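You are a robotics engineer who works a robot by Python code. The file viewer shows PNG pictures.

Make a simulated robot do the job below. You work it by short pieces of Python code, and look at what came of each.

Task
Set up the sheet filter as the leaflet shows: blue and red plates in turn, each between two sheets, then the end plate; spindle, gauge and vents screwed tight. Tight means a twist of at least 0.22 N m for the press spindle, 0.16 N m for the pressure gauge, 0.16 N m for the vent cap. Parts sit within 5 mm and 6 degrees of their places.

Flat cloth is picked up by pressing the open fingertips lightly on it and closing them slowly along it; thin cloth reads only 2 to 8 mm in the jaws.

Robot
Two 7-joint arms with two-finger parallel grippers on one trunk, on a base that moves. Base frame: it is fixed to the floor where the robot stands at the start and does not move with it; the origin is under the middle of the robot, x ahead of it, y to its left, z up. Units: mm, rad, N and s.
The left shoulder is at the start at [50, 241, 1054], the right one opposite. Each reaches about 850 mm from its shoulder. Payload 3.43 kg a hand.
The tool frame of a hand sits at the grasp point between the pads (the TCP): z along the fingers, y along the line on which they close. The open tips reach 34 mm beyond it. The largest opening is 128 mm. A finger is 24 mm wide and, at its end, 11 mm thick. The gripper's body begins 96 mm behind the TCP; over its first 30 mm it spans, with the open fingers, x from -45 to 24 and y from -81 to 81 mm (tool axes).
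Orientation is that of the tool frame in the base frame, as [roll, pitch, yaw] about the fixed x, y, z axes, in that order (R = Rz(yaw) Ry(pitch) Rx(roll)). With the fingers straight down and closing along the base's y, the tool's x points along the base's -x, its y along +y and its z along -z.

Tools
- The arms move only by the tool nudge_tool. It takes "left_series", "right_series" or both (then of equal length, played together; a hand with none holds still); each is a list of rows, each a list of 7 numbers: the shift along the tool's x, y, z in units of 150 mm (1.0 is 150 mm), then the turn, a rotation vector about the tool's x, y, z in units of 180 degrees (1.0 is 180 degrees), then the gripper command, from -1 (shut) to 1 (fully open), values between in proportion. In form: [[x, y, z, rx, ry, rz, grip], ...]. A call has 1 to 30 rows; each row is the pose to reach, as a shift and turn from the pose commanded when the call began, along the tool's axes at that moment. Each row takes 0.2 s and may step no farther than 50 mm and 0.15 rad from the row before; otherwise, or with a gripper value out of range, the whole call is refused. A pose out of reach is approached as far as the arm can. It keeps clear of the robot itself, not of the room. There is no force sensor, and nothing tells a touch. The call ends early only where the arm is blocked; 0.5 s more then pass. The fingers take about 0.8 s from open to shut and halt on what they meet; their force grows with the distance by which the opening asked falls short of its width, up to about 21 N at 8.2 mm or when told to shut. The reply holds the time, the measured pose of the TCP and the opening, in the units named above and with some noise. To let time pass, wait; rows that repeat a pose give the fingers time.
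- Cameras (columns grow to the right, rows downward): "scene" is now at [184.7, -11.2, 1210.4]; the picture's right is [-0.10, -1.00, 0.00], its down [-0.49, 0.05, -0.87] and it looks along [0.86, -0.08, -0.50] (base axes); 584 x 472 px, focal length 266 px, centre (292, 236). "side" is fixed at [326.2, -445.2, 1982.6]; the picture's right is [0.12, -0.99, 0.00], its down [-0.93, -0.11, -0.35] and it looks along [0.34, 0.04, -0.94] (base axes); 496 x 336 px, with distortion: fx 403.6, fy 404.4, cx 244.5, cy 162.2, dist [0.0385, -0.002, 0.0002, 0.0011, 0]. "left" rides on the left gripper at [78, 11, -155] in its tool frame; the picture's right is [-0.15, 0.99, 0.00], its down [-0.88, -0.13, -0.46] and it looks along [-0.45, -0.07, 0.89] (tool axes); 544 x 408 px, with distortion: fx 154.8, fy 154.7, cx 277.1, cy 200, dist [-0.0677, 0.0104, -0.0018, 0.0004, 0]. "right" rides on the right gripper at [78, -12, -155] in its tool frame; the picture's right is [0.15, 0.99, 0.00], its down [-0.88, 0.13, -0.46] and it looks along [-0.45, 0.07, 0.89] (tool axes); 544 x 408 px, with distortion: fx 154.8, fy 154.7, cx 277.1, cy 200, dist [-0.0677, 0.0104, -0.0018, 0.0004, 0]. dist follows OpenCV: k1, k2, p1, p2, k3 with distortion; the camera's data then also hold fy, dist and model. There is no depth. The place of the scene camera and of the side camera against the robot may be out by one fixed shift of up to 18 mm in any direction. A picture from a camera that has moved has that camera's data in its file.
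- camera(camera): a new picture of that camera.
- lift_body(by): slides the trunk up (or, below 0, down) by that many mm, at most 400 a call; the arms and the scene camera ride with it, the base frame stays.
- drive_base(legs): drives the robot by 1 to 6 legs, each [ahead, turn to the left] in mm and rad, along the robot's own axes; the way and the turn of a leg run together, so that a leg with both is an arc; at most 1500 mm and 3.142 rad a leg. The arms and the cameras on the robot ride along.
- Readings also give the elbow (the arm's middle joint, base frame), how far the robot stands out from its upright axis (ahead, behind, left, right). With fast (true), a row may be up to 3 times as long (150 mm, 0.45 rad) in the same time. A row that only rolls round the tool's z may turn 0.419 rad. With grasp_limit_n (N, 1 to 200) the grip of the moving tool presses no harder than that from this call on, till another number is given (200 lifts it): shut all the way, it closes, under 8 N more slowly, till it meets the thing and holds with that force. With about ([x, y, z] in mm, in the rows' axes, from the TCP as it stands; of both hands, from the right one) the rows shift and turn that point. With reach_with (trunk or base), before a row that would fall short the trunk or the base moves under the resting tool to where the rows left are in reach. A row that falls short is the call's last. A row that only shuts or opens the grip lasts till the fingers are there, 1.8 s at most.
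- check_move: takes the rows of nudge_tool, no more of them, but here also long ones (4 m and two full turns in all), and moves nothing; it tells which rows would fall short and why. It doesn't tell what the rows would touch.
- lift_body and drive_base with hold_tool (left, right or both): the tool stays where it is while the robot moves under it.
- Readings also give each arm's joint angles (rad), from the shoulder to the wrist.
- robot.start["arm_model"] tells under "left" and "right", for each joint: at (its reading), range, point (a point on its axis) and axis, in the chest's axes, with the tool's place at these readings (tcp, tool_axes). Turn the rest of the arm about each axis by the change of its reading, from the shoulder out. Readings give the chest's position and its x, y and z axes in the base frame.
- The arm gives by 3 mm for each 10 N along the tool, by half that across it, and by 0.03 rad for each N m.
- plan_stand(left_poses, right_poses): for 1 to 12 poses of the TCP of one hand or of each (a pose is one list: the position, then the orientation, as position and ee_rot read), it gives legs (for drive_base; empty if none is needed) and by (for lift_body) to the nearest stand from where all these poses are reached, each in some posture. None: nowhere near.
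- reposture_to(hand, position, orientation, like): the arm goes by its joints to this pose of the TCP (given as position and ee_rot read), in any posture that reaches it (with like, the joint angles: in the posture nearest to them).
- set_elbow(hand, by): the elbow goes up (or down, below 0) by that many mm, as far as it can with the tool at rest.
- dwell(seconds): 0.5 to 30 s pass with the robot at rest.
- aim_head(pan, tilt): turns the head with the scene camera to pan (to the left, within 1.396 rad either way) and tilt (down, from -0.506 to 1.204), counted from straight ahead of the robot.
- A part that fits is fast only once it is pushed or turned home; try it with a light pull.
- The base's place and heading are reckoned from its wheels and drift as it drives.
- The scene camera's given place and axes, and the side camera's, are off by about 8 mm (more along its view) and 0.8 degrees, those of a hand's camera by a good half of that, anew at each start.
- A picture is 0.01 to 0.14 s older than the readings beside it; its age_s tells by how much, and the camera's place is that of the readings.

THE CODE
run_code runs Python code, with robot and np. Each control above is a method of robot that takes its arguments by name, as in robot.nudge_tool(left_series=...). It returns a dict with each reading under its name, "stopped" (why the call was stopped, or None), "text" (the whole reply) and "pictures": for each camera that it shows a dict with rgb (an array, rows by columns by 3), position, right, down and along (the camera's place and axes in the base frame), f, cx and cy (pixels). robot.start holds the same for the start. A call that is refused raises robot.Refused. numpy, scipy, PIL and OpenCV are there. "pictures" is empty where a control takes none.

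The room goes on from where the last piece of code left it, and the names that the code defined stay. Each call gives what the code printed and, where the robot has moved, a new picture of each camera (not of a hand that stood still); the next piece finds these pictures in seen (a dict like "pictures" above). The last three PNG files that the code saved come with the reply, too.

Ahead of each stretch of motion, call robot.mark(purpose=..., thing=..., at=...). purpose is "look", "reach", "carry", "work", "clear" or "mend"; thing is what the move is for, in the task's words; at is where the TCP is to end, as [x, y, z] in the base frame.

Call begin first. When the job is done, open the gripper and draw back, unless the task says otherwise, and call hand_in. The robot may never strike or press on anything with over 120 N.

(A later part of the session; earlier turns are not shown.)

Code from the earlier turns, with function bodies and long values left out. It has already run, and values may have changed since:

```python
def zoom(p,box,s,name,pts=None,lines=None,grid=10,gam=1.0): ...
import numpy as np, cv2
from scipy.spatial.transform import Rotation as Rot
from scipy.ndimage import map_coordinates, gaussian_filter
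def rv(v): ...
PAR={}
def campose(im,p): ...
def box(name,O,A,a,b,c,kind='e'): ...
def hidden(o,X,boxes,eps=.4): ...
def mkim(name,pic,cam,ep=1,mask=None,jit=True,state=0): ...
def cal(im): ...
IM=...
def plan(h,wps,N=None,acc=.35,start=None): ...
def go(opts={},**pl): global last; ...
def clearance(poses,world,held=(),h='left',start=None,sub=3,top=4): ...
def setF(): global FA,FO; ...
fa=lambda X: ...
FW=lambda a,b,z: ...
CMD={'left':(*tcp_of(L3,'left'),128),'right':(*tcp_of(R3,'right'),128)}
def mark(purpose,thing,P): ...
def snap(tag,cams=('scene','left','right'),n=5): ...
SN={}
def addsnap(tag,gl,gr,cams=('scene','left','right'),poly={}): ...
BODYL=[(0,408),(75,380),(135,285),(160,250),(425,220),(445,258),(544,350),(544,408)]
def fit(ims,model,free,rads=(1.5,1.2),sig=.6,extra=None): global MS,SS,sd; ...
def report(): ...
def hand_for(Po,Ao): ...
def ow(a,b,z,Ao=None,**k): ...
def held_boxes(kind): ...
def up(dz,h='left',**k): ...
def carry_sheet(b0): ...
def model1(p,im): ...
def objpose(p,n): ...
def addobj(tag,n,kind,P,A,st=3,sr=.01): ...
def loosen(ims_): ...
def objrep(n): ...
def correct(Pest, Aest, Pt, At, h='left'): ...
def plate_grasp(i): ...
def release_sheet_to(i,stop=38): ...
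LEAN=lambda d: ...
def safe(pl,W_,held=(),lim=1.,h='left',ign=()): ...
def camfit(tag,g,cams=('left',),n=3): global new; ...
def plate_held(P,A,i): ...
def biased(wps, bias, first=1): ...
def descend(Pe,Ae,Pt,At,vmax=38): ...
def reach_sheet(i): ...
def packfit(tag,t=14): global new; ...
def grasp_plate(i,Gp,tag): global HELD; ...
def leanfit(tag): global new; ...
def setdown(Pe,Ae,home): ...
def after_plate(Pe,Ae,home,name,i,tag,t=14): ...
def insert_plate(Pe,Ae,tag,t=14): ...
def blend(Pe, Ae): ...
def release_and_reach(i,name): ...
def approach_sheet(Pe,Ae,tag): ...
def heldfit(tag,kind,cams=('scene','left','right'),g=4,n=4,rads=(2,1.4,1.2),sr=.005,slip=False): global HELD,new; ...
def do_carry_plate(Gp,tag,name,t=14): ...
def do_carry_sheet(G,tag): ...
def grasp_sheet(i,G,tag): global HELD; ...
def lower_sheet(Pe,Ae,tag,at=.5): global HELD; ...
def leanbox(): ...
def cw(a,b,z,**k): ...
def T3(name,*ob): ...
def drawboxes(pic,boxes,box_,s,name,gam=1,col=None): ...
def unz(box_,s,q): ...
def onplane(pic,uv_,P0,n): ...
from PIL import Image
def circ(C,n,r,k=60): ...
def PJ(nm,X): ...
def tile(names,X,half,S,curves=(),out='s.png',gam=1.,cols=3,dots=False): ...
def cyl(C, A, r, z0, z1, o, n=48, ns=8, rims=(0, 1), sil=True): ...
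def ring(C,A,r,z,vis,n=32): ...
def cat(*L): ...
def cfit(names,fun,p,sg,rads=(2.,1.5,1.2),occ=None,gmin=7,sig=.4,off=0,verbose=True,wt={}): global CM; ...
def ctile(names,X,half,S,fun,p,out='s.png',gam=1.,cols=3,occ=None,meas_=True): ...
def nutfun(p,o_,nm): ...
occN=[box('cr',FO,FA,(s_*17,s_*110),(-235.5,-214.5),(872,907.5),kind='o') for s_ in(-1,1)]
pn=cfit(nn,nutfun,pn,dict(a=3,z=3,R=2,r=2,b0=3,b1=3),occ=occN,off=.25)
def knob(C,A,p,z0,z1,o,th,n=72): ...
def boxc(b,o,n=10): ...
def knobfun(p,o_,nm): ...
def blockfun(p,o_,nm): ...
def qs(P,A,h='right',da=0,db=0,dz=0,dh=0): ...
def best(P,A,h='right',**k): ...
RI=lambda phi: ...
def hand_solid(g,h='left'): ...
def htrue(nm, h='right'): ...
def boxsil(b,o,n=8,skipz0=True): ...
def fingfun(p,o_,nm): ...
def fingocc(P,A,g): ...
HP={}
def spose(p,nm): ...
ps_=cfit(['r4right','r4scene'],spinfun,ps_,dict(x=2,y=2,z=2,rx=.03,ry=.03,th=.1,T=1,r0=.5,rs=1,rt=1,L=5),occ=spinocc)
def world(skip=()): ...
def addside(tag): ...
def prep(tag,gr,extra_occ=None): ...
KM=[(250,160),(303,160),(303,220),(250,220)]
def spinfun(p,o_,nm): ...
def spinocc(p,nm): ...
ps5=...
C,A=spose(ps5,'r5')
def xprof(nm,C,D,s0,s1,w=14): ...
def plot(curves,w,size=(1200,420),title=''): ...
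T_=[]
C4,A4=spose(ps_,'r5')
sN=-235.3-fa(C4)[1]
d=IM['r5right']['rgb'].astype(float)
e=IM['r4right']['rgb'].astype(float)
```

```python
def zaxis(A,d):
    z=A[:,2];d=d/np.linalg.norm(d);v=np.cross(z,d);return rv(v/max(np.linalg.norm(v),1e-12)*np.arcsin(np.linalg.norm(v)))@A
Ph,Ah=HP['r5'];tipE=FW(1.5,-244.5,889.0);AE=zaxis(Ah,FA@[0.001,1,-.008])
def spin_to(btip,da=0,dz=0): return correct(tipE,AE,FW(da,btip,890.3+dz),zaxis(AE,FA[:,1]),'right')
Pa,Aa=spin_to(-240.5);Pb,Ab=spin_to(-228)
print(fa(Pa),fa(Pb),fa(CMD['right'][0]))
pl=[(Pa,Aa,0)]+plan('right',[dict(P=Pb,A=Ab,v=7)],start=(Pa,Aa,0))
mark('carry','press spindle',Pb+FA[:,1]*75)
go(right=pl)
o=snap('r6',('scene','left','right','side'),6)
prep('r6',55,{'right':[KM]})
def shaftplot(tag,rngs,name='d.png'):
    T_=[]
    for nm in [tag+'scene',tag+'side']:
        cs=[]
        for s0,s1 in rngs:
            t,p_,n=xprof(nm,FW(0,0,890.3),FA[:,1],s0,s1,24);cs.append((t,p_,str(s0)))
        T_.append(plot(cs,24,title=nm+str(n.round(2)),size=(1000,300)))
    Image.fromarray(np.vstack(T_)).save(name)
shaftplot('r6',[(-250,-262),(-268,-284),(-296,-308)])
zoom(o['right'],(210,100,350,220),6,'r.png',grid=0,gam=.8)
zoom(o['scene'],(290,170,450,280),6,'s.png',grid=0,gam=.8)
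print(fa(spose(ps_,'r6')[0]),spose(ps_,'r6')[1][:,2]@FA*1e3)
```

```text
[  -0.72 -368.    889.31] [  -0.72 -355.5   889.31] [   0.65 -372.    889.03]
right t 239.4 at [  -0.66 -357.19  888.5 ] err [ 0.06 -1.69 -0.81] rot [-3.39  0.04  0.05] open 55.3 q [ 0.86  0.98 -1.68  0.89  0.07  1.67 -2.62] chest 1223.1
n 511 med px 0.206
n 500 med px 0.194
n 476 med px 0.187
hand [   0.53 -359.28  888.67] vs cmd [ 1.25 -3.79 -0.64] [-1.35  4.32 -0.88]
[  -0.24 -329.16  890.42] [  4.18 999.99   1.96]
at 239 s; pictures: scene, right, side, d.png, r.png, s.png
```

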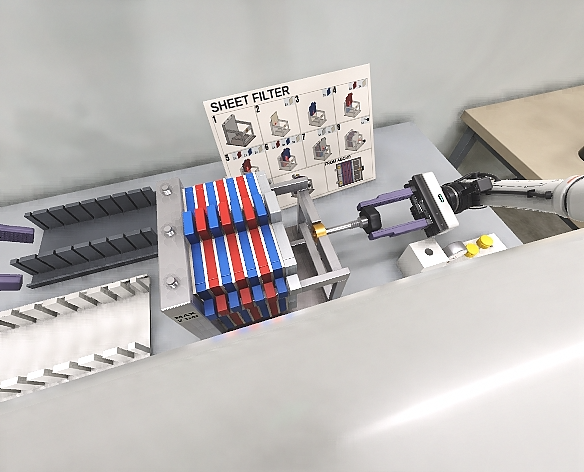

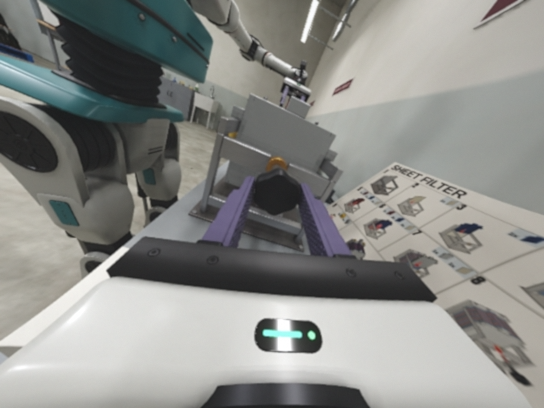

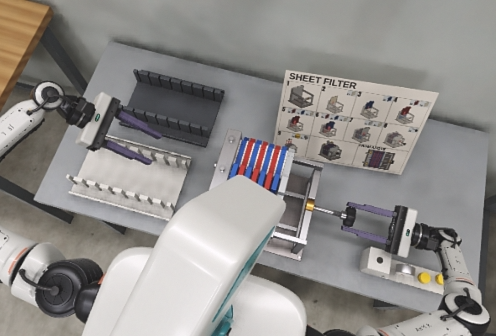

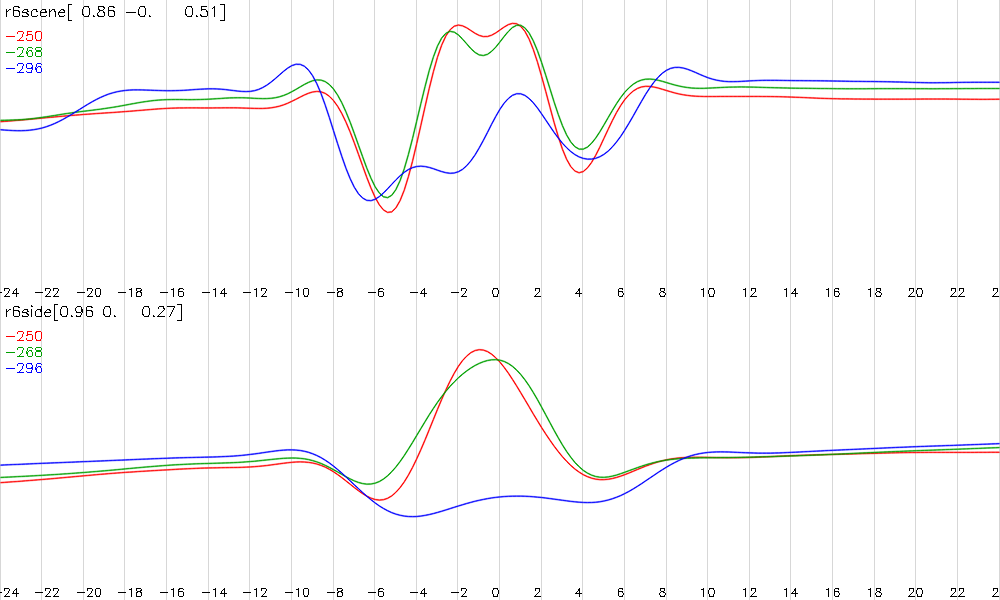

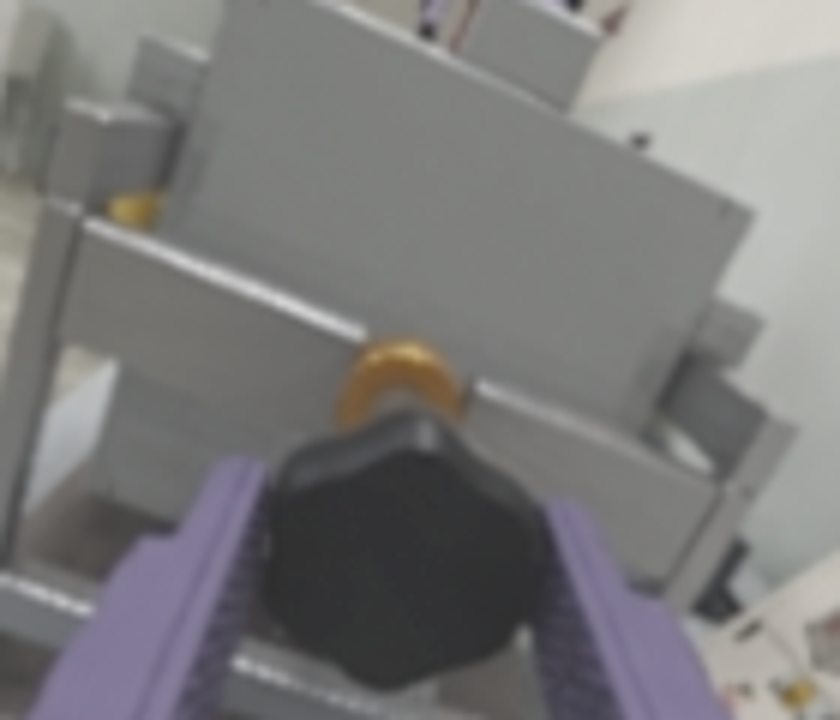

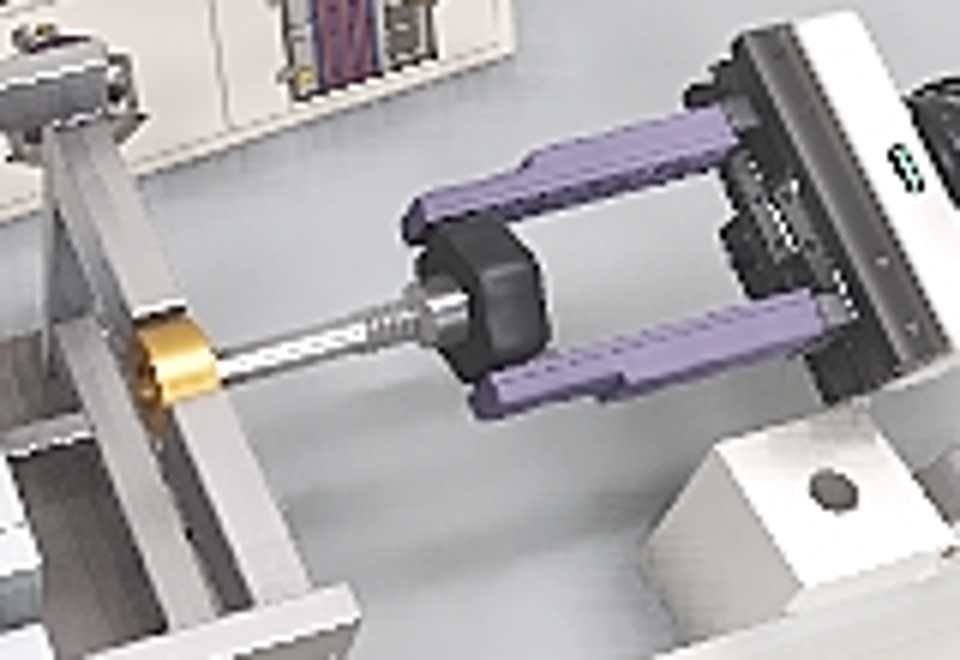

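```python
P0,A0,_=CMD['right']
Pc=P0+FA@[0,62,1.0]
pl=plan('right',[dict(P=P0+FA@[0,8,1.0],A=A0,v=16),dict(P=P0+FA@[0,50,1.0],A=A0,v=18),dict(P=Pc,A=A0,v=8)])
print(clearance(pl,world(),h='right'))
mark('carry','press spindle',Pc)
go(right=pl)
o=snap('r7',('scene','left','right','side'),6)
prep('r7',55,{'right':[KM]})
zoom(o['right'],(210,100,350,220),6,'r.png',grid=0,gam=.8)
zoom(o['scene'],(280,180,400,270),9,'s.png',grid=0,gam=.8)
def spinfun2(p,o_,nm):
    C,A=spose(p,nm);return knob(C,A,p,-p['T'],0,o_,p['th'])
def kfit(tag,p0,cams=('right','scene','side')):
    p=cfit([tag+c for c in cams],spinfun2,{k:p0[k] for k in 'x y z rx ry th T r0 r1 rs L'.split()},dict(x=1.5,y=1,z=3,th=.15),occ=spinocc,off=.15)
    C,A=spose(p,tag);print('knob inner face',fa(C));return p
ps_.update(T=20.6,r0=25.1)
p5=kfit('r5',ps_);p6=kfit('r6',ps_);p7=kfit('r7',ps_)
```

```text
[(('body', 'block'), 15.3, 0), (('wrist2', 'block'), 17.0, 5), (('wrist', 'block'), 21.3, 5), (('tip', 'nut'), 23.9, 5)]
right t 241.0 at [  -0.77 -303.5   890.6 ] err [ -0.05 -10.     0.29] rot [-7.29  4.01 -2.45] open 55.3 q [ 0.89  1.   -1.7   1.11  0.07  1.47 -2.63] chest 1222.4
n 571 med px 0.253
n 554 med px 0.205
n 528 med px 0.205
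hand [   0.45 -303.95  890.06] vs cmd [  1.17 -10.46  -0.25] [-5.08  7.16 -3.11]
n 212 med 0.19 x=0.614±0.28 y=-0.606±0.31 z=32.024±0.28 th=0.003±0.03 {'r5right': (np.float64(-0.0), np.float64(-0.0)), 'r5scene': (np.float64(-0.1), np.float64(0.0)), 'r5side': (np.float64(0.1), np.float64(-0.0))}
knob inner face [   1.45 -342.26  889.68]
n 217 med 0.2 x=0.308±0.29 y=-0.555±0.32 z=32.316±0.28 th=0.001±0.03 {'r6right': (np.float64(-0.0), np.float64(0.0)), 'r6scene': (np.float64(-0.0), np.float64(0.0)), 'r6side': (np.float64(0.0), np.float64(-0.0))}
knob inner face [  -0.09 -326.97  889.04]
n 192 med 0.21 x=0.589±0.34 y=-0.689±0.33 z=31.880±0.29 th=0.041±0.04 {'r7right': (np.float64(-0.0), np.float64(0.0)), 'r7scene': (np.float64(-0.1), np.float64(0.0)), 'r7side': (np.float64(0.0), np.float64(0.0))}
knob inner face [  -0.29 -272.07  890.54]
at 241 s; pictures: scene, right, side, r.png, s.png
```

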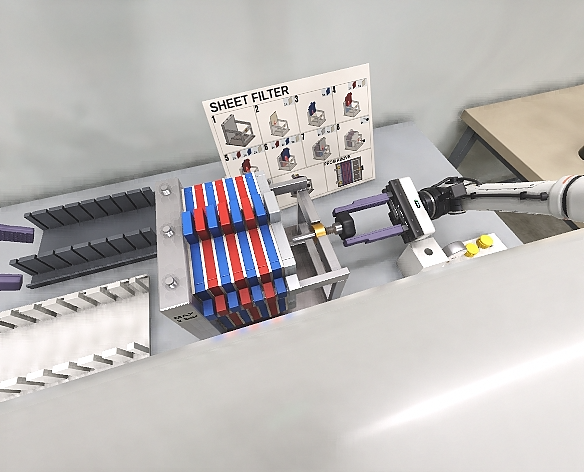

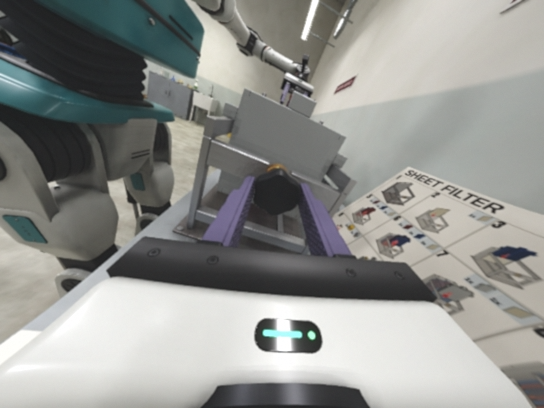

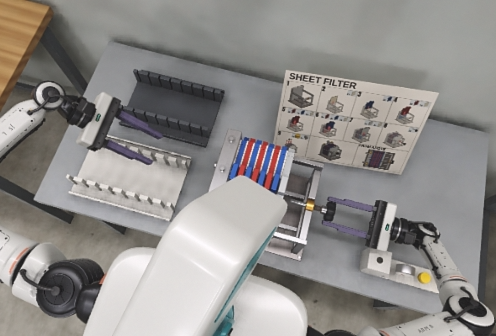

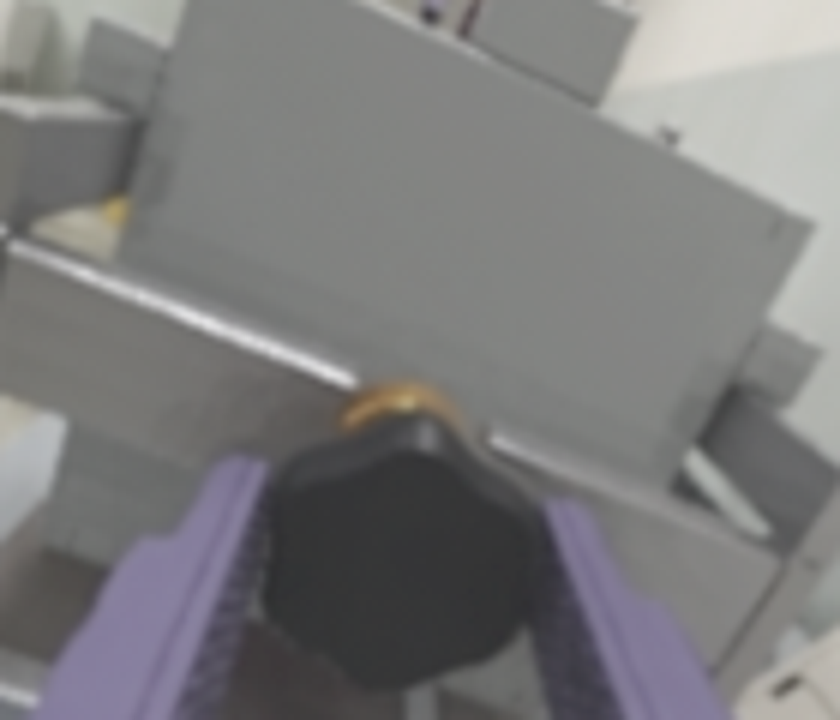

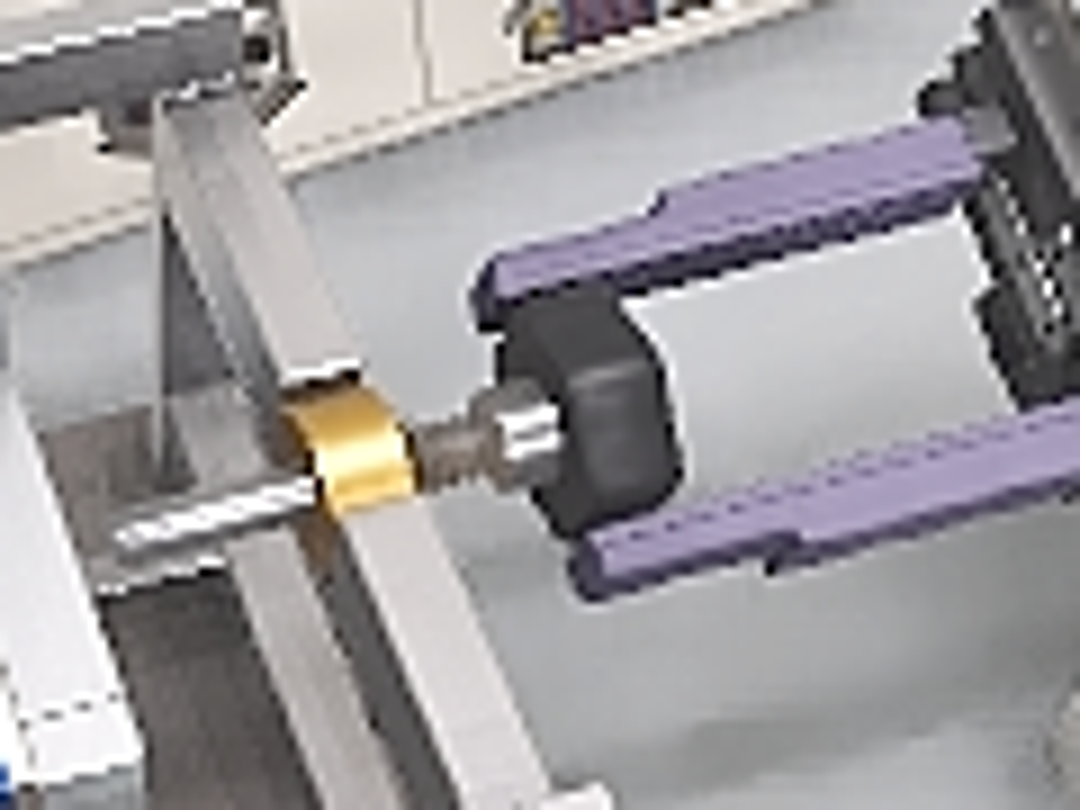

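```python
def roll(ang,dz=0,w=.3,g=None,h='right',ease=True,start=None,about=(0,0),dz0=0):
    P0,A0,g0=start or CMD[h];g=g0 if g is None else g
    n=max(1,int(np.ceil(abs(ang)/w+(1 if ease else 0))))
    wt=np.ones(n)
    if ease and n>2: wt[0]=wt[-1]=.5
    f=np.cumsum(wt)/wt.sum();c=np.r_[about,0]
    return [(P0+A0@(c-rv([0,0,ang*x])@c)+A0[:,2]*(dz0+dz*x),A0@rv([0,0,ang*x]),g) for x in f]
PHI=75.
pl=roll(np.radians(105),0,w=.25,dz0=-3)
print(clearance(pl,world(),h='right'))
mark('work','press spindle',pl[-1][0])
try:
    go(right=pl)
except robot.Refused as e:
    print('refused',e)
else:
    PHI+=105
    o=snap('s1',('scene','left','right','side'),6)
    prep('s1',55,{'right':[KM]})
    zoom(o['right'],(210,100,350,220),6,'r.png',grid=0,gam=.8)
    zoom(o['scene'],(280,180,400,270),9,'s.png',grid=0,gam=.8)
    p8=kfit('s1',p7)
```

```text
[(('wrist2', 'block'), 15.4, 1), (('bbox', 'block'), 16.3, 7), (('wrist', 'block'), 17.4, 1), (('body', 'block'), 18.1, 0)]
right t 243.2 at [  -1.13 -301.33  889.1 ] err [-0.41 -4.83 -1.18] rot [-7.21 -9.99 -4.2 ] open 55.3 q [ 1.07  0.98 -2.04  1.12  0.26  1.48 -0.92] chest 1222.2
n 529 med px 0.209
n 514 med px 0.199
n 503 med px 0.185
hand [  -0.6  -303.24  887.7 ] vs cmd [ 0.12 -6.74 -2.59] [-8.31 -5.73 -4.63]
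n 173 med 0.27 x=0.231±0.31 y=-0.245±0.30 z=32.403±0.37 th=0.012±0.03 {'s1right': (np.float64(0.0), np.float64(0.0)), 's1scene': (np.float64(-0.1), np.float64(-0.0)), 's1side': (np.float64(-0.0), np.float64(0.0))}
knob inner face [  -0.26 -270.84  887.93]
at 243 s; pictures: scene, right, side, r.png, s.png
```

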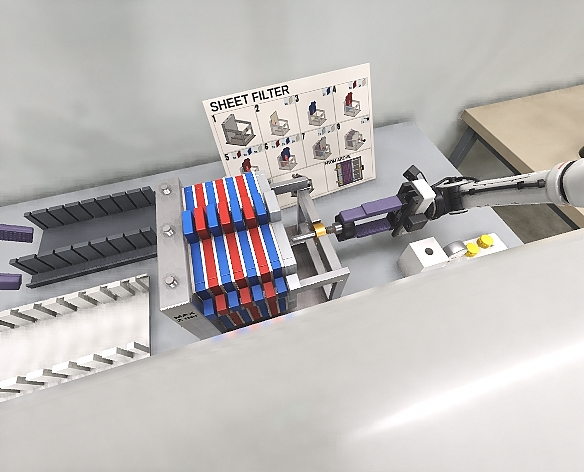

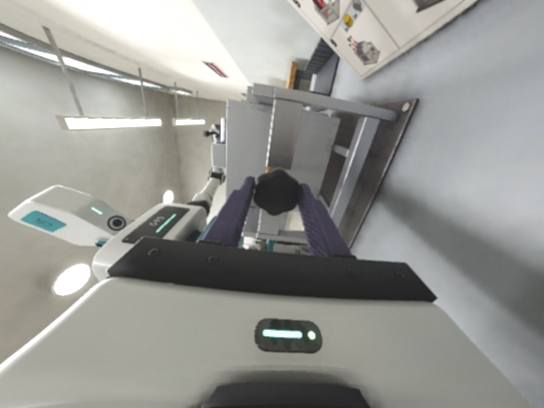

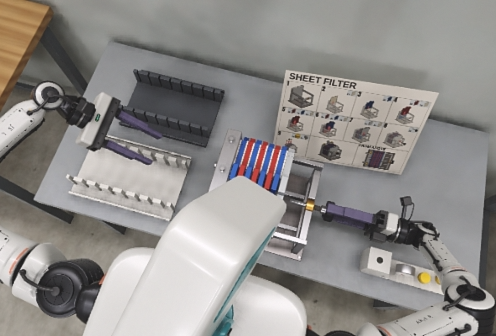

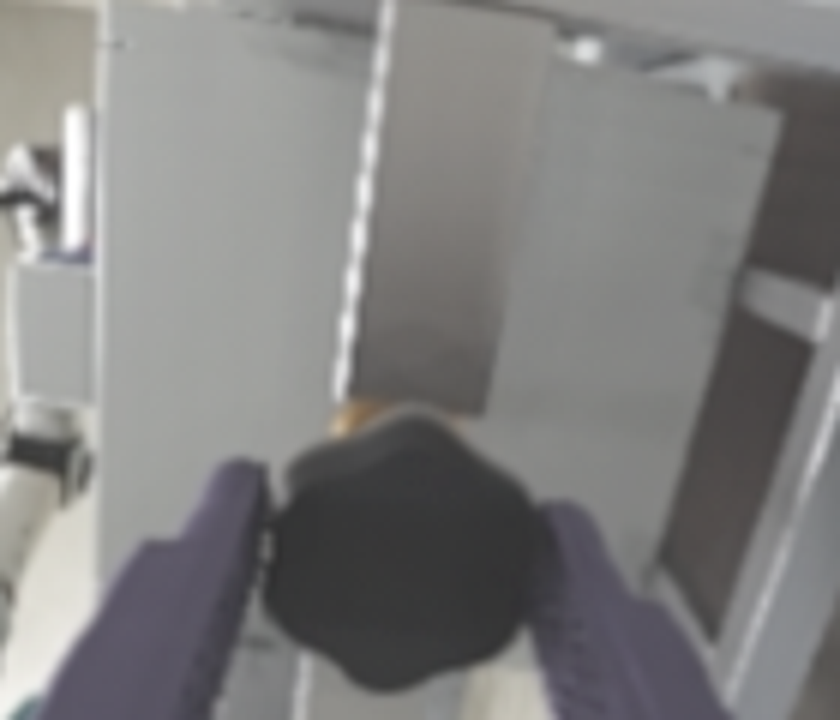

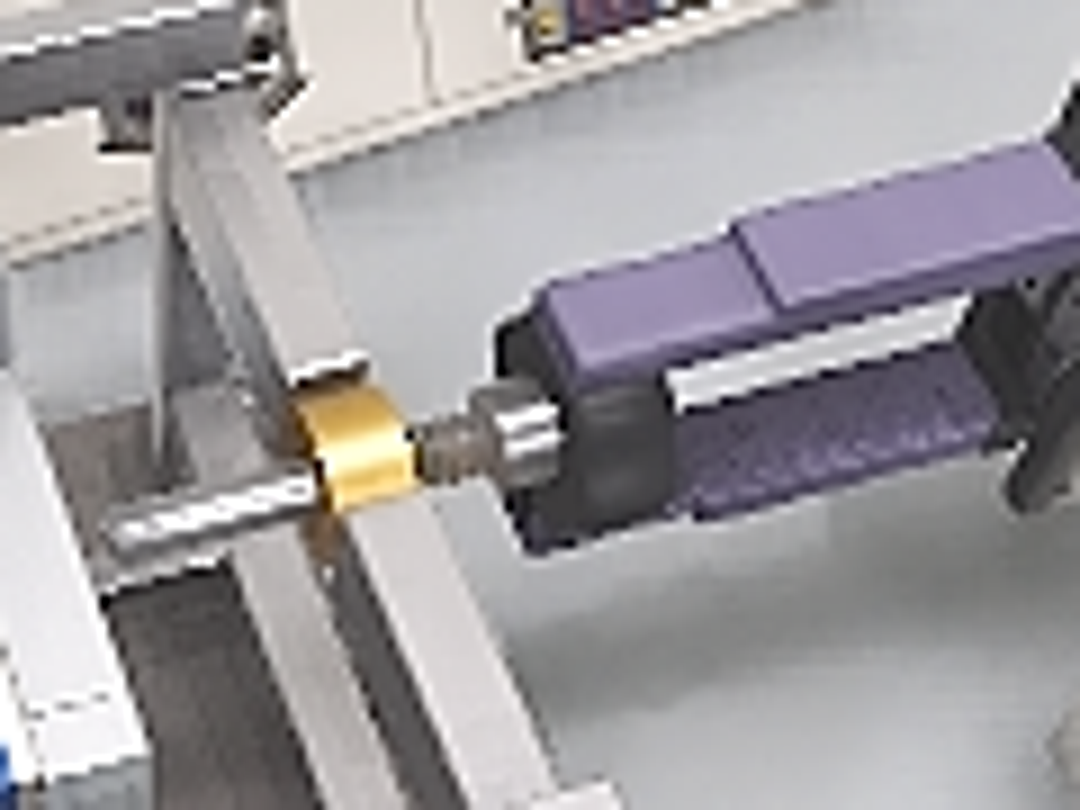

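```python
pl=roll(np.radians(102),1.5,w=.3)
pl=[(P+np.array([0,0,1.0])*min(1,(i+1)/3),A,g) for i,(P,A,g) in enumerate(pl)]
print(clearance(pl,world(),h='right'))
mark('work','press spindle',pl[-1][0])
go(right=pl);PHI+=102
o=snap('s2',('scene','left','right','side'),6)
prep('s2',55,{'right':[KM]})
zoom(o['scene'],(280,170,480,290),5.5,'s.png',grid=0,gam=.8)
p9=kfit('s2',p7)
def axprof(tags,b0=-310,b1=-140,name='d.png',a=0):
    T_=[]
    for cam in('scene','side'):
        cs=[]
        for tag in tags:
            nm=tag+cam;bb=np.arange(b0,b1,.25);g=IM[nm]['rgb'].astype(float).mean(2);v=0
            for da in(-1.5,0,1.5):
                q=PJ(nm,np.array([FW(a+da,b,890.3) for b in bb]));v=v+map_coordinates(g,[q[:,1],q[:,0]],order=3)/3
            cs.append((bb-(b0+b1)/2,v,tag))
        T_.append(plot(cs,(b1-b0)/2,title=cam+f' centre {(b0+b1)/2}',size=(1200,300)))
    Image.fromarray(np.vstack(T_)).save(name)
axprof(['r7','s1','s2'],-190,-150)
```

```text
[(('body', 'block'), 4.4, 1), (('wrist2', 'block'), 14.7, 5), (('wrist', 'block'), 18.3, 5), (('cam', 'block'), 20.4, 6)]
right t 244.9 at [  -0.42 -301.31  890.1 ] err [ 0.3  -6.31 -1.19] rot [-5.63 -6.65 -3.24] open 55.3 q [ 1.12  0.96 -2.12  1.12  0.31  1.49  0.83] chest 1222.2
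n 511 med px 0.24
n 501 med px 0.2
n 480 med px 0.197
hand [  -1.41 -300.65  889.59] vs cmd [-0.69 -5.65 -1.7 ] [-7.68 -3.27 -2.7 ]
n 182 med 0.29 x=1.008±0.36 y=-0.846±0.29 z=30.624±0.37 th=0.023±0.03 {'s2right': (np.float64(0.0), np.float64(-0.1)), 's2scene': (np.float64(0.0), np.float64(-0.1)), 's2side': (np.float64(0.1), np.float64(-0.0))}
knob inner face [  -0.74 -270.02  888.44]
at 245 s; pictures: scene, right, side, s.png, d.png
```

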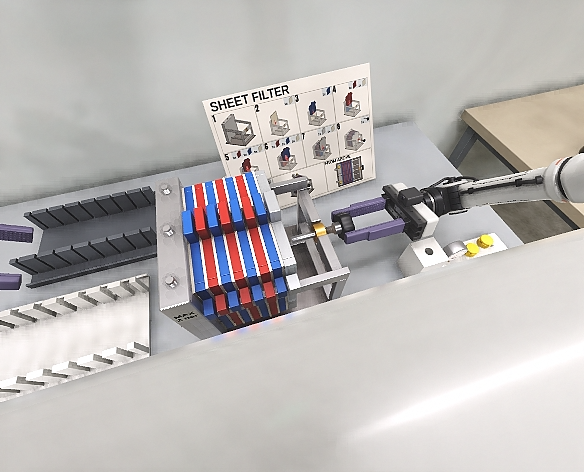

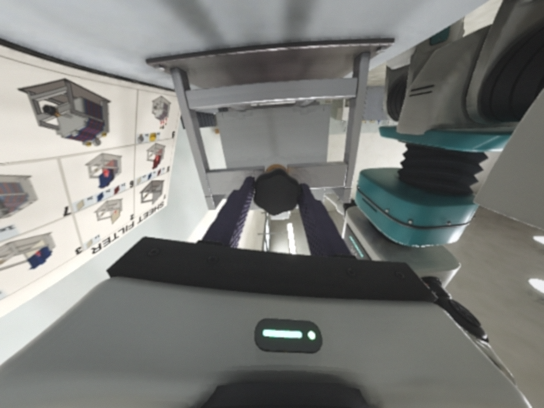

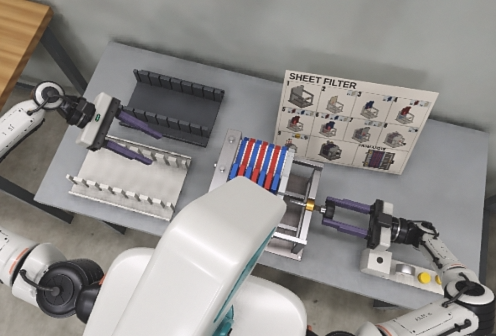

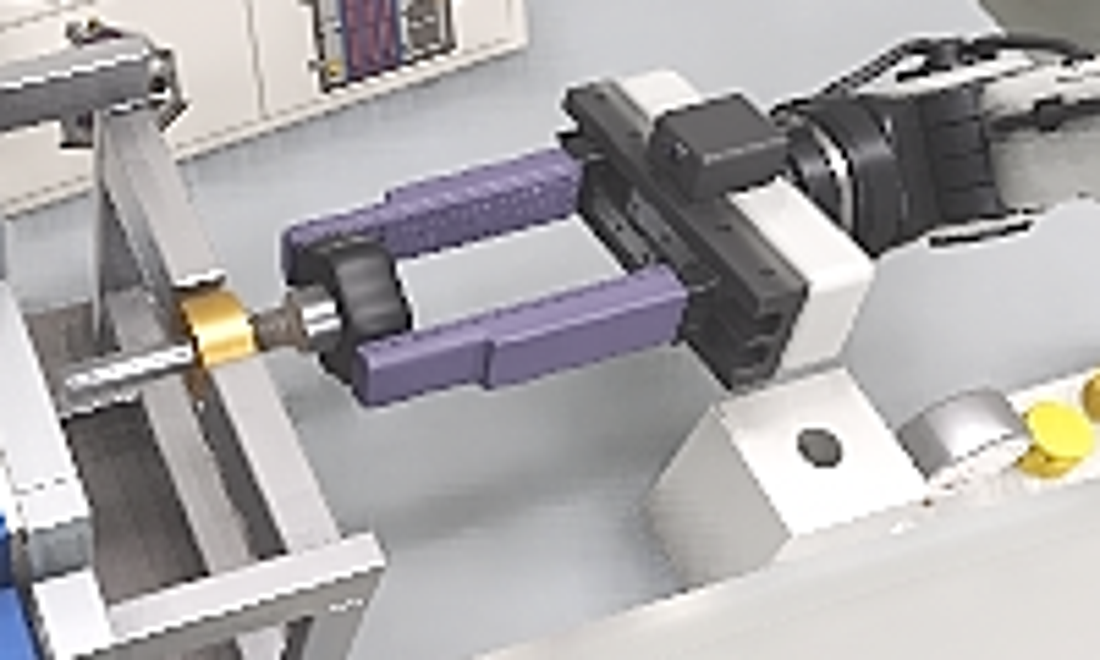

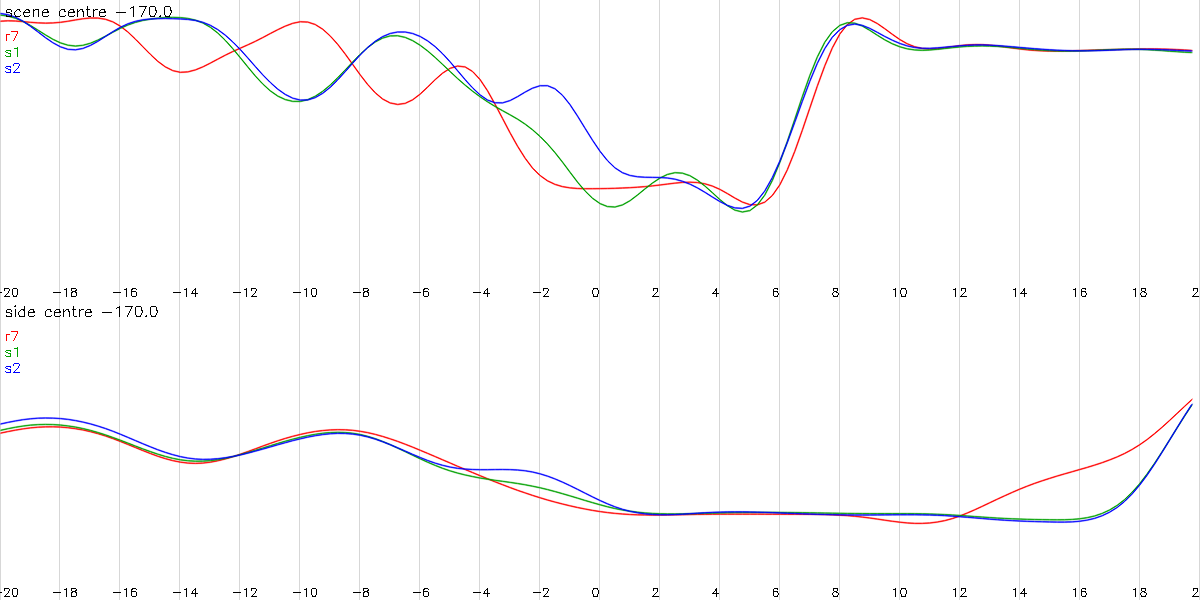

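```python
zoom(SN['r1']['pics']['scene'],(195,55,385,215),6,'s.png',grid=10)
zoom(SN['r5']['pics']['right'],(320,150,544,408),4,'r.png',grid=0)
zoom(SN['r2']['pics']['right'],(350,200,544,408),5,'d.png',grid=0)
```

```text
at 245 s; pictures: s.png, r.png, d.png
```

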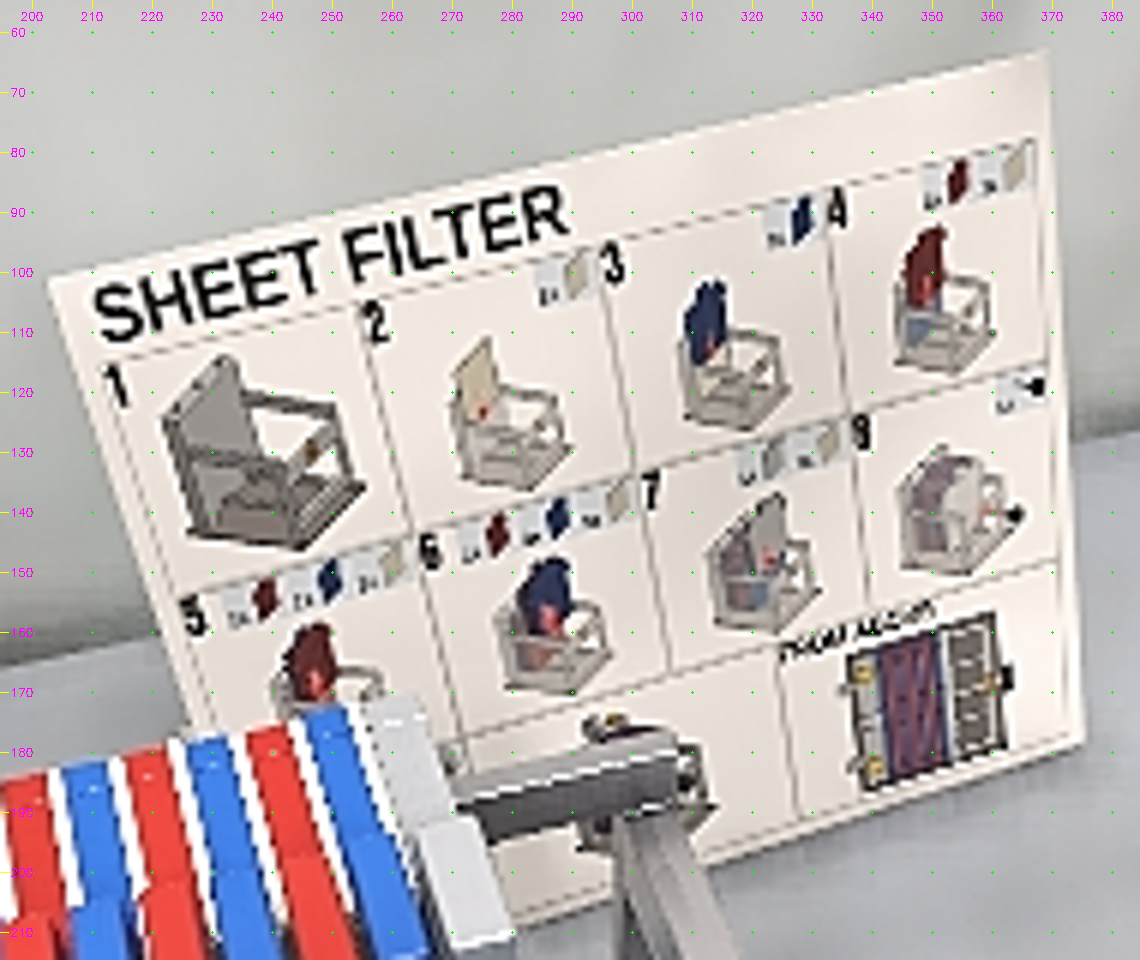

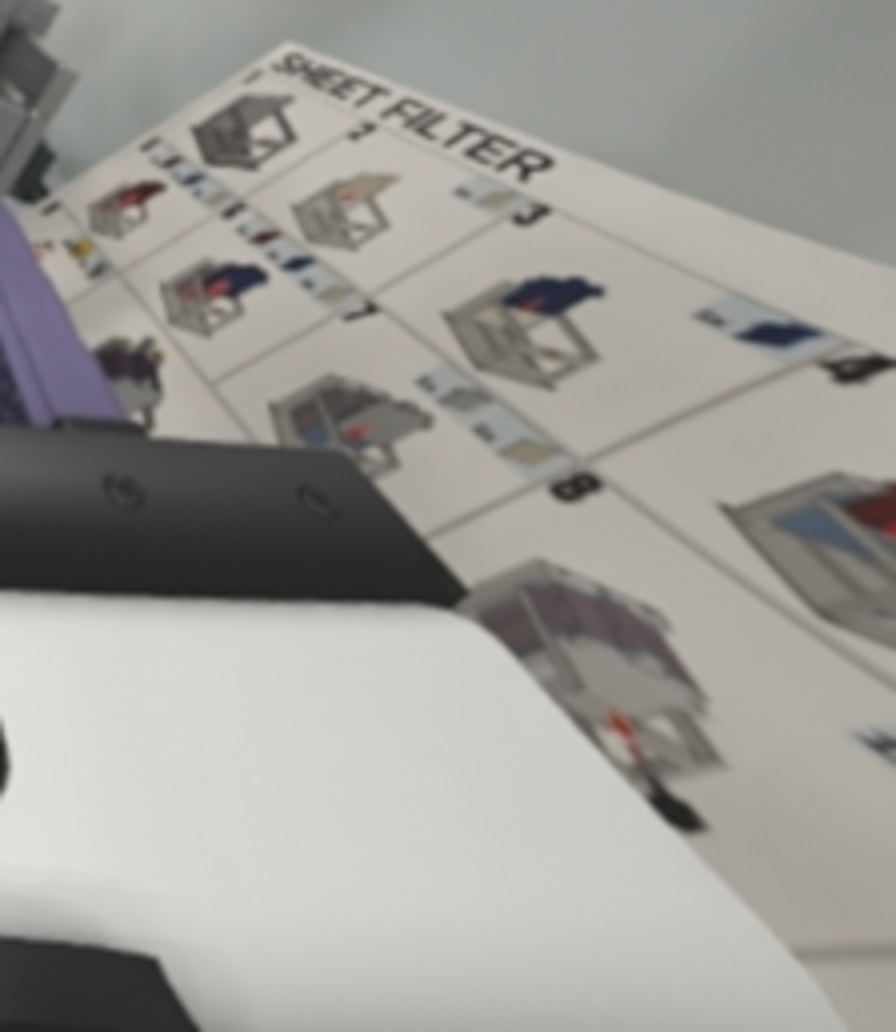

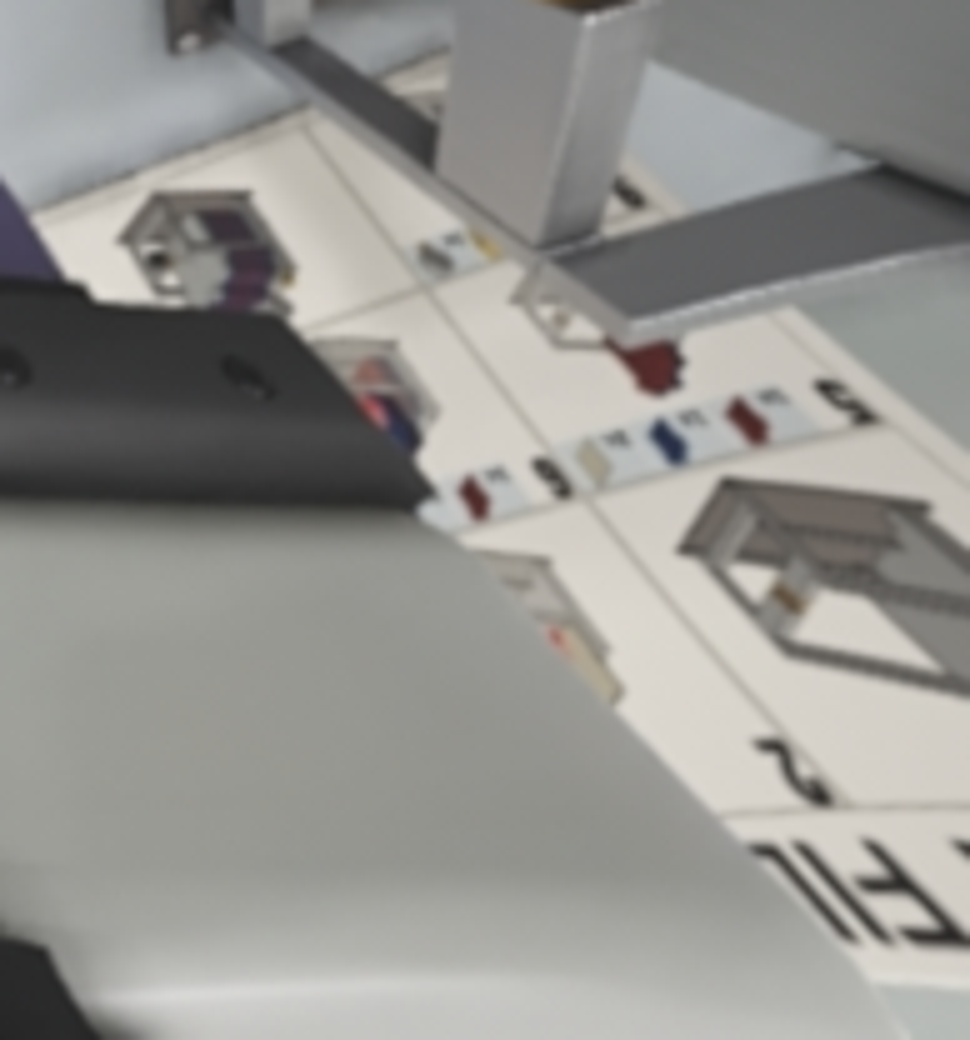

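```python
addside('r1')
psn,psd=cal(IM['r1scene']),cal(IM['r1side'])
cs_=[((202.7,101.0),(286.2,70.2)),((369.2,62.8),(439,92.3)),((375.5,178.5),(401.5,174))]
Lc=[FW(*T3('c',(psn,a),(psd,b))) for a,b in cs_]
ex=(Lc[1]-Lc[0]);Lw=np.linalg.norm(ex);ex/=Lw;ey=Lc[2]-Lc[1];ey-=ex*(ey@ex);Lh=np.linalg.norm(ey);ey/=Lh;print(Lw,Lh)
def rect(nm,u0,u1,v0,v1,s):
    u,v=np.meshgrid(np.arange(u0,u1,1/s),np.arange(v0,v1,1/s));X=Lc[0]+u.reshape(-1,1)*ex+v.reshape(-1,1)*ey
    im=IM[nm];R,o_=campose(im,PAR);c=(X-o_)@R.T;q=PJ(nm,X);q[(c[:,2]<20)|(np.hypot(c[:,0],c[:,1])>2.4*c[:,2])]=-10
    return cv2.remap(im['rgb'],q[:,0].reshape(u.shape).astype(np.float32),q[:,1].reshape(u.shape).astype(np.float32),cv2.INTER_CUBIC)
cand=[]
Xp=Lc[0]+ex*Lw*.83+ey*Lh*.85
for nm,im in IM.items():
    R,o_=campose(im,PAR);c=(Xp-o_)@R.T
    if c[2]<50 or np.hypot(c[0],c[1])>2.2*c[2]: continue
    q=PJ(nm,np.array([Xp,Xp+ex,Xp+ey]));H,W_=im['rgb'].shape[:2]
    if not(5<q[0,0]<W_-5 and 5<q[0,1]<H-5): continue
    a=rect(nm,Lw*.66,Lw,Lh*.7,Lh,1.).astype(float)
    cand.append((np.linalg.norm(q[1]-q[0]),nm,a))
ref=[a for s_,nm,a in cand if nm=='r1scene'][0].mean(2)
sc=[(round(s_,2),nm,round(float(cv2.matchTemplate(a.mean(2).astype(np.float32),ref[5:-5,5:-5].astype(np.float32),cv2.TM_CCOEFF_NORMED).max()),2)) for s_,nm,a in cand]
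good=sorted([x for x in sc if x[2]>.7],reverse=True);print(good[:25])
pick=[x[1] for x in good[:5]]+['r1scene']
T_=[rect(nm,Lw*.68,Lw*.98,Lh*.72,Lh,4.5) for nm in pick]
Image.fromarray(np.vstack([np.hstack(T_[i:i+2]) for i in(0,2,4)])).save('s.png')
```

```text
c [ 328.66  -69.25 1005.58] [ 0.2 -0.  -0.2 -0. ]
c [ 373.31 -486.7  1002.91] [-0.1 -0.   0.1  0.1]
c [ 227.36 -505.13  736.17] [-0.1 -0.   0.1  0.1]
419.8403587237167 304.5862637441464
[(np.float64(0.48), 'd3left', 0.85), (np.float64(0.46), 'q2scene', 0.95), (np.float64(0.46), 'p2scene', 0.86), (np.float64(0.46), 'p1pscene', 0.95), (np.float64(0.46), 'o4scene', 0.95), (np.float64(0.46), 'o2scene', 0.94), (np.float64(0.46), 'n2scene', 0.94), (np.float64(0.46), 'n1pscene', 0.95), (np.float64(0.46), 'm4scene', 0.94), (np.float64(0.46), 'm3scene', 0.78), (np.float64(0.46), 'm2scene', 0.94), (np.float64(0.46), 'k2scene', 0.94), (np.float64(0.46), 'k1pscene', 0.94), (np.float64(0.46), 'j4scene', 0.94), (np.float64(0.46), 'j3scene', 0.94), (np.float64(0.46), 'j2scene', 0.94), (np.float64(0.46), 'i3scene', 0.94), (np.float64(0.46), 'i2scene', 0.94), (np.float64(0.46), 'i2cscene', 0.94), (np.float64(0.46), 'i2bscene', 0.94), (np.float64(0.46), 'i1pscene', 0.94), (np.float64(0.46), 'h4scene', 0.95), (np.float64(0.46), 'h3scene', 0.94), (np.float64(0.46), 'g3scene', 0.95), (np.float64(0.46), 'g2scene', 0.94)]
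at 245 s; pictures: s.png
```

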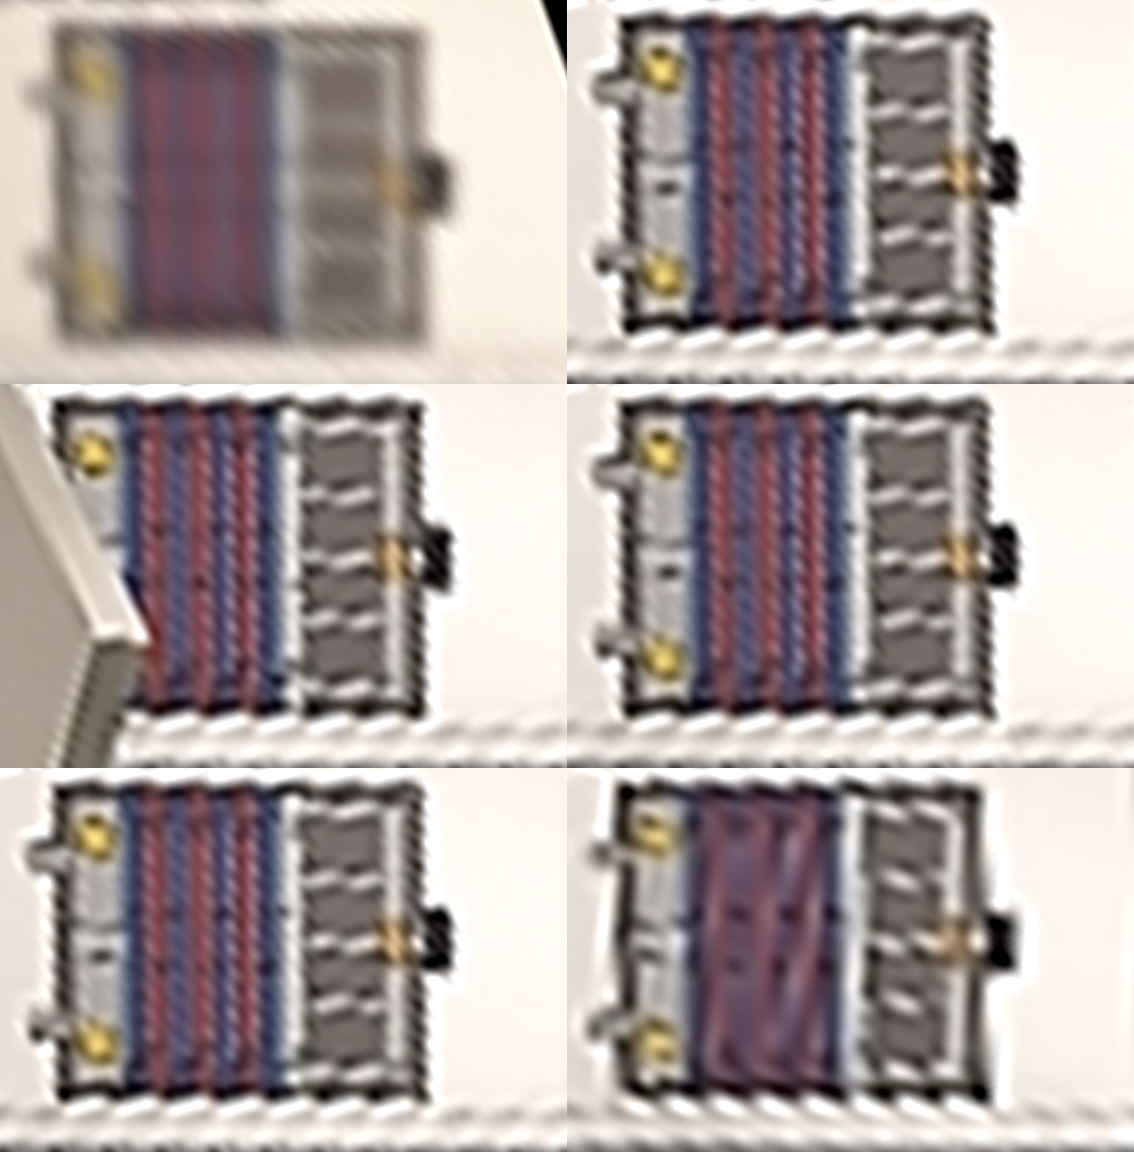

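```python
def RIc(phi): return rv(FA@[.004,0,.002])@RI(np.radians(phi))
AX=np.array([0.3,891.3])
def cycle(bk,adv,phi0=68,phi1=288,w=.4,gopen=68):
    global PHI
    P0,A0,_=CMD['right'];Pg=FW(AX[0],bk-31,AX[1])
    pl=[(P0,A0,gopen)]
    A1=RIc(PHI);pl.append((Pg,A1,gopen))
    pl+=roll(np.radians(phi0-PHI),0,w=w,start=pl[-1],ease=False)
    pl.append((pl[-1][0],pl[-1][1],0))
    pl+=roll(np.radians(phi1-phi0),adv,w=w,start=pl[-1])
    print(len(pl),clearance(pl,world(),h='right'))
    mark('work','press spindle',pl[-1][0])
    go(right=pl);PHI=phi1
def look(tag,p0):
    o=snap(tag,('scene','left','right','side'),5);prep(tag,55,{'right':[KM]})
    zoom(o['scene'],(280,180,400,270),8,'s.png',grid=0,gam=.8)
    best_=None
    im=IM[tag+'right']
    for th in np.arange(6)*np.pi/18:
        q={**p0,'th':th};X,T,V=spinfun2(q,campose(im,PAR)[1],tag+'right');V&=~hidden(campose(im,PAR)[1],X,spinocc(q,tag+'right'))
        u=PJ(tag+'right',X[V]);g=gaussian_filter(im['rgb'].astype(float).mean(2),.6);gy,gx=np.gradient(g);sc=map_coordinates(np.minimum(np.hypot(gx,gy),12),[u[:,1],u[:,0]],order=1).mean()
        if best_ is None or sc>best_[0]: best_=(sc,th)
    p=kfit(tag,{**p0,'th':best_[1]});print('th deg',np.degrees(p['th'])%60,'world',(np.degrees(p['th'])+PHI)%60)
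    ctile([tag+'right',tag+'scene'],spose(p,tag)[0],50,500,spinfun2,p,cols=2,gam=.7,occ=spinocc,out='r.png')
    return p
print(fa(CMD['right'][0]),Rot.from_matrix(CMD['right'][1]@RI(np.radians(PHI)).T).as_rotvec()@FA*1e3,(np.degrees(p9['th'])+PHI)%60)
cycle(-269.7,3.6)
p10=look('s3',p7)
axprof(['r7','s1','s2','s3'],-190,-150)
```

```text
[  -0.72 -295.    891.29] [ 8. -0.  1.] 43.34024645548084
24 [(('body', 'block'), 5.9, 21), (('cam', 'block'), 11.4, 23), (('wrist2', 'block'), 17.8, 22), (('bbox', 'block'), 18.3, 7)]
right t 251.4 at [  -0.58 -300.93  889.6 ] err [-0.88 -3.83 -1.71] rot [-7.79  1.62 -3.36] open 55.0 q [ 1.13  0.96 -2.14  1.12  0.32  1.48  0.94] chest 1223.2
n 507 med px 0.212
n 500 med px 0.199
n 486 med px 0.193
hand [  -0.72 -300.25  888.9 ] vs cmd [-1.01 -3.15 -2.41] [-8.95  4.53 -2.58]
n 173 med 0.23 x=0.239±0.34 y=-0.806±0.29 z=32.706±0.36 th=0.618±0.03 {'s3right': (np.float64(0.0), np.float64(-0.1)), 's3scene': (np.float64(-0.0), np.float64(-0.1)), 's3side': (np.float64(0.1), np.float64(0.0))}
knob inner face [  -0.01 -267.55  888.26]
th deg 35.42775535968267 world 23.427755359682692
at 251 s; pictures: scene, right, side, s.png, r.png, d.png
```

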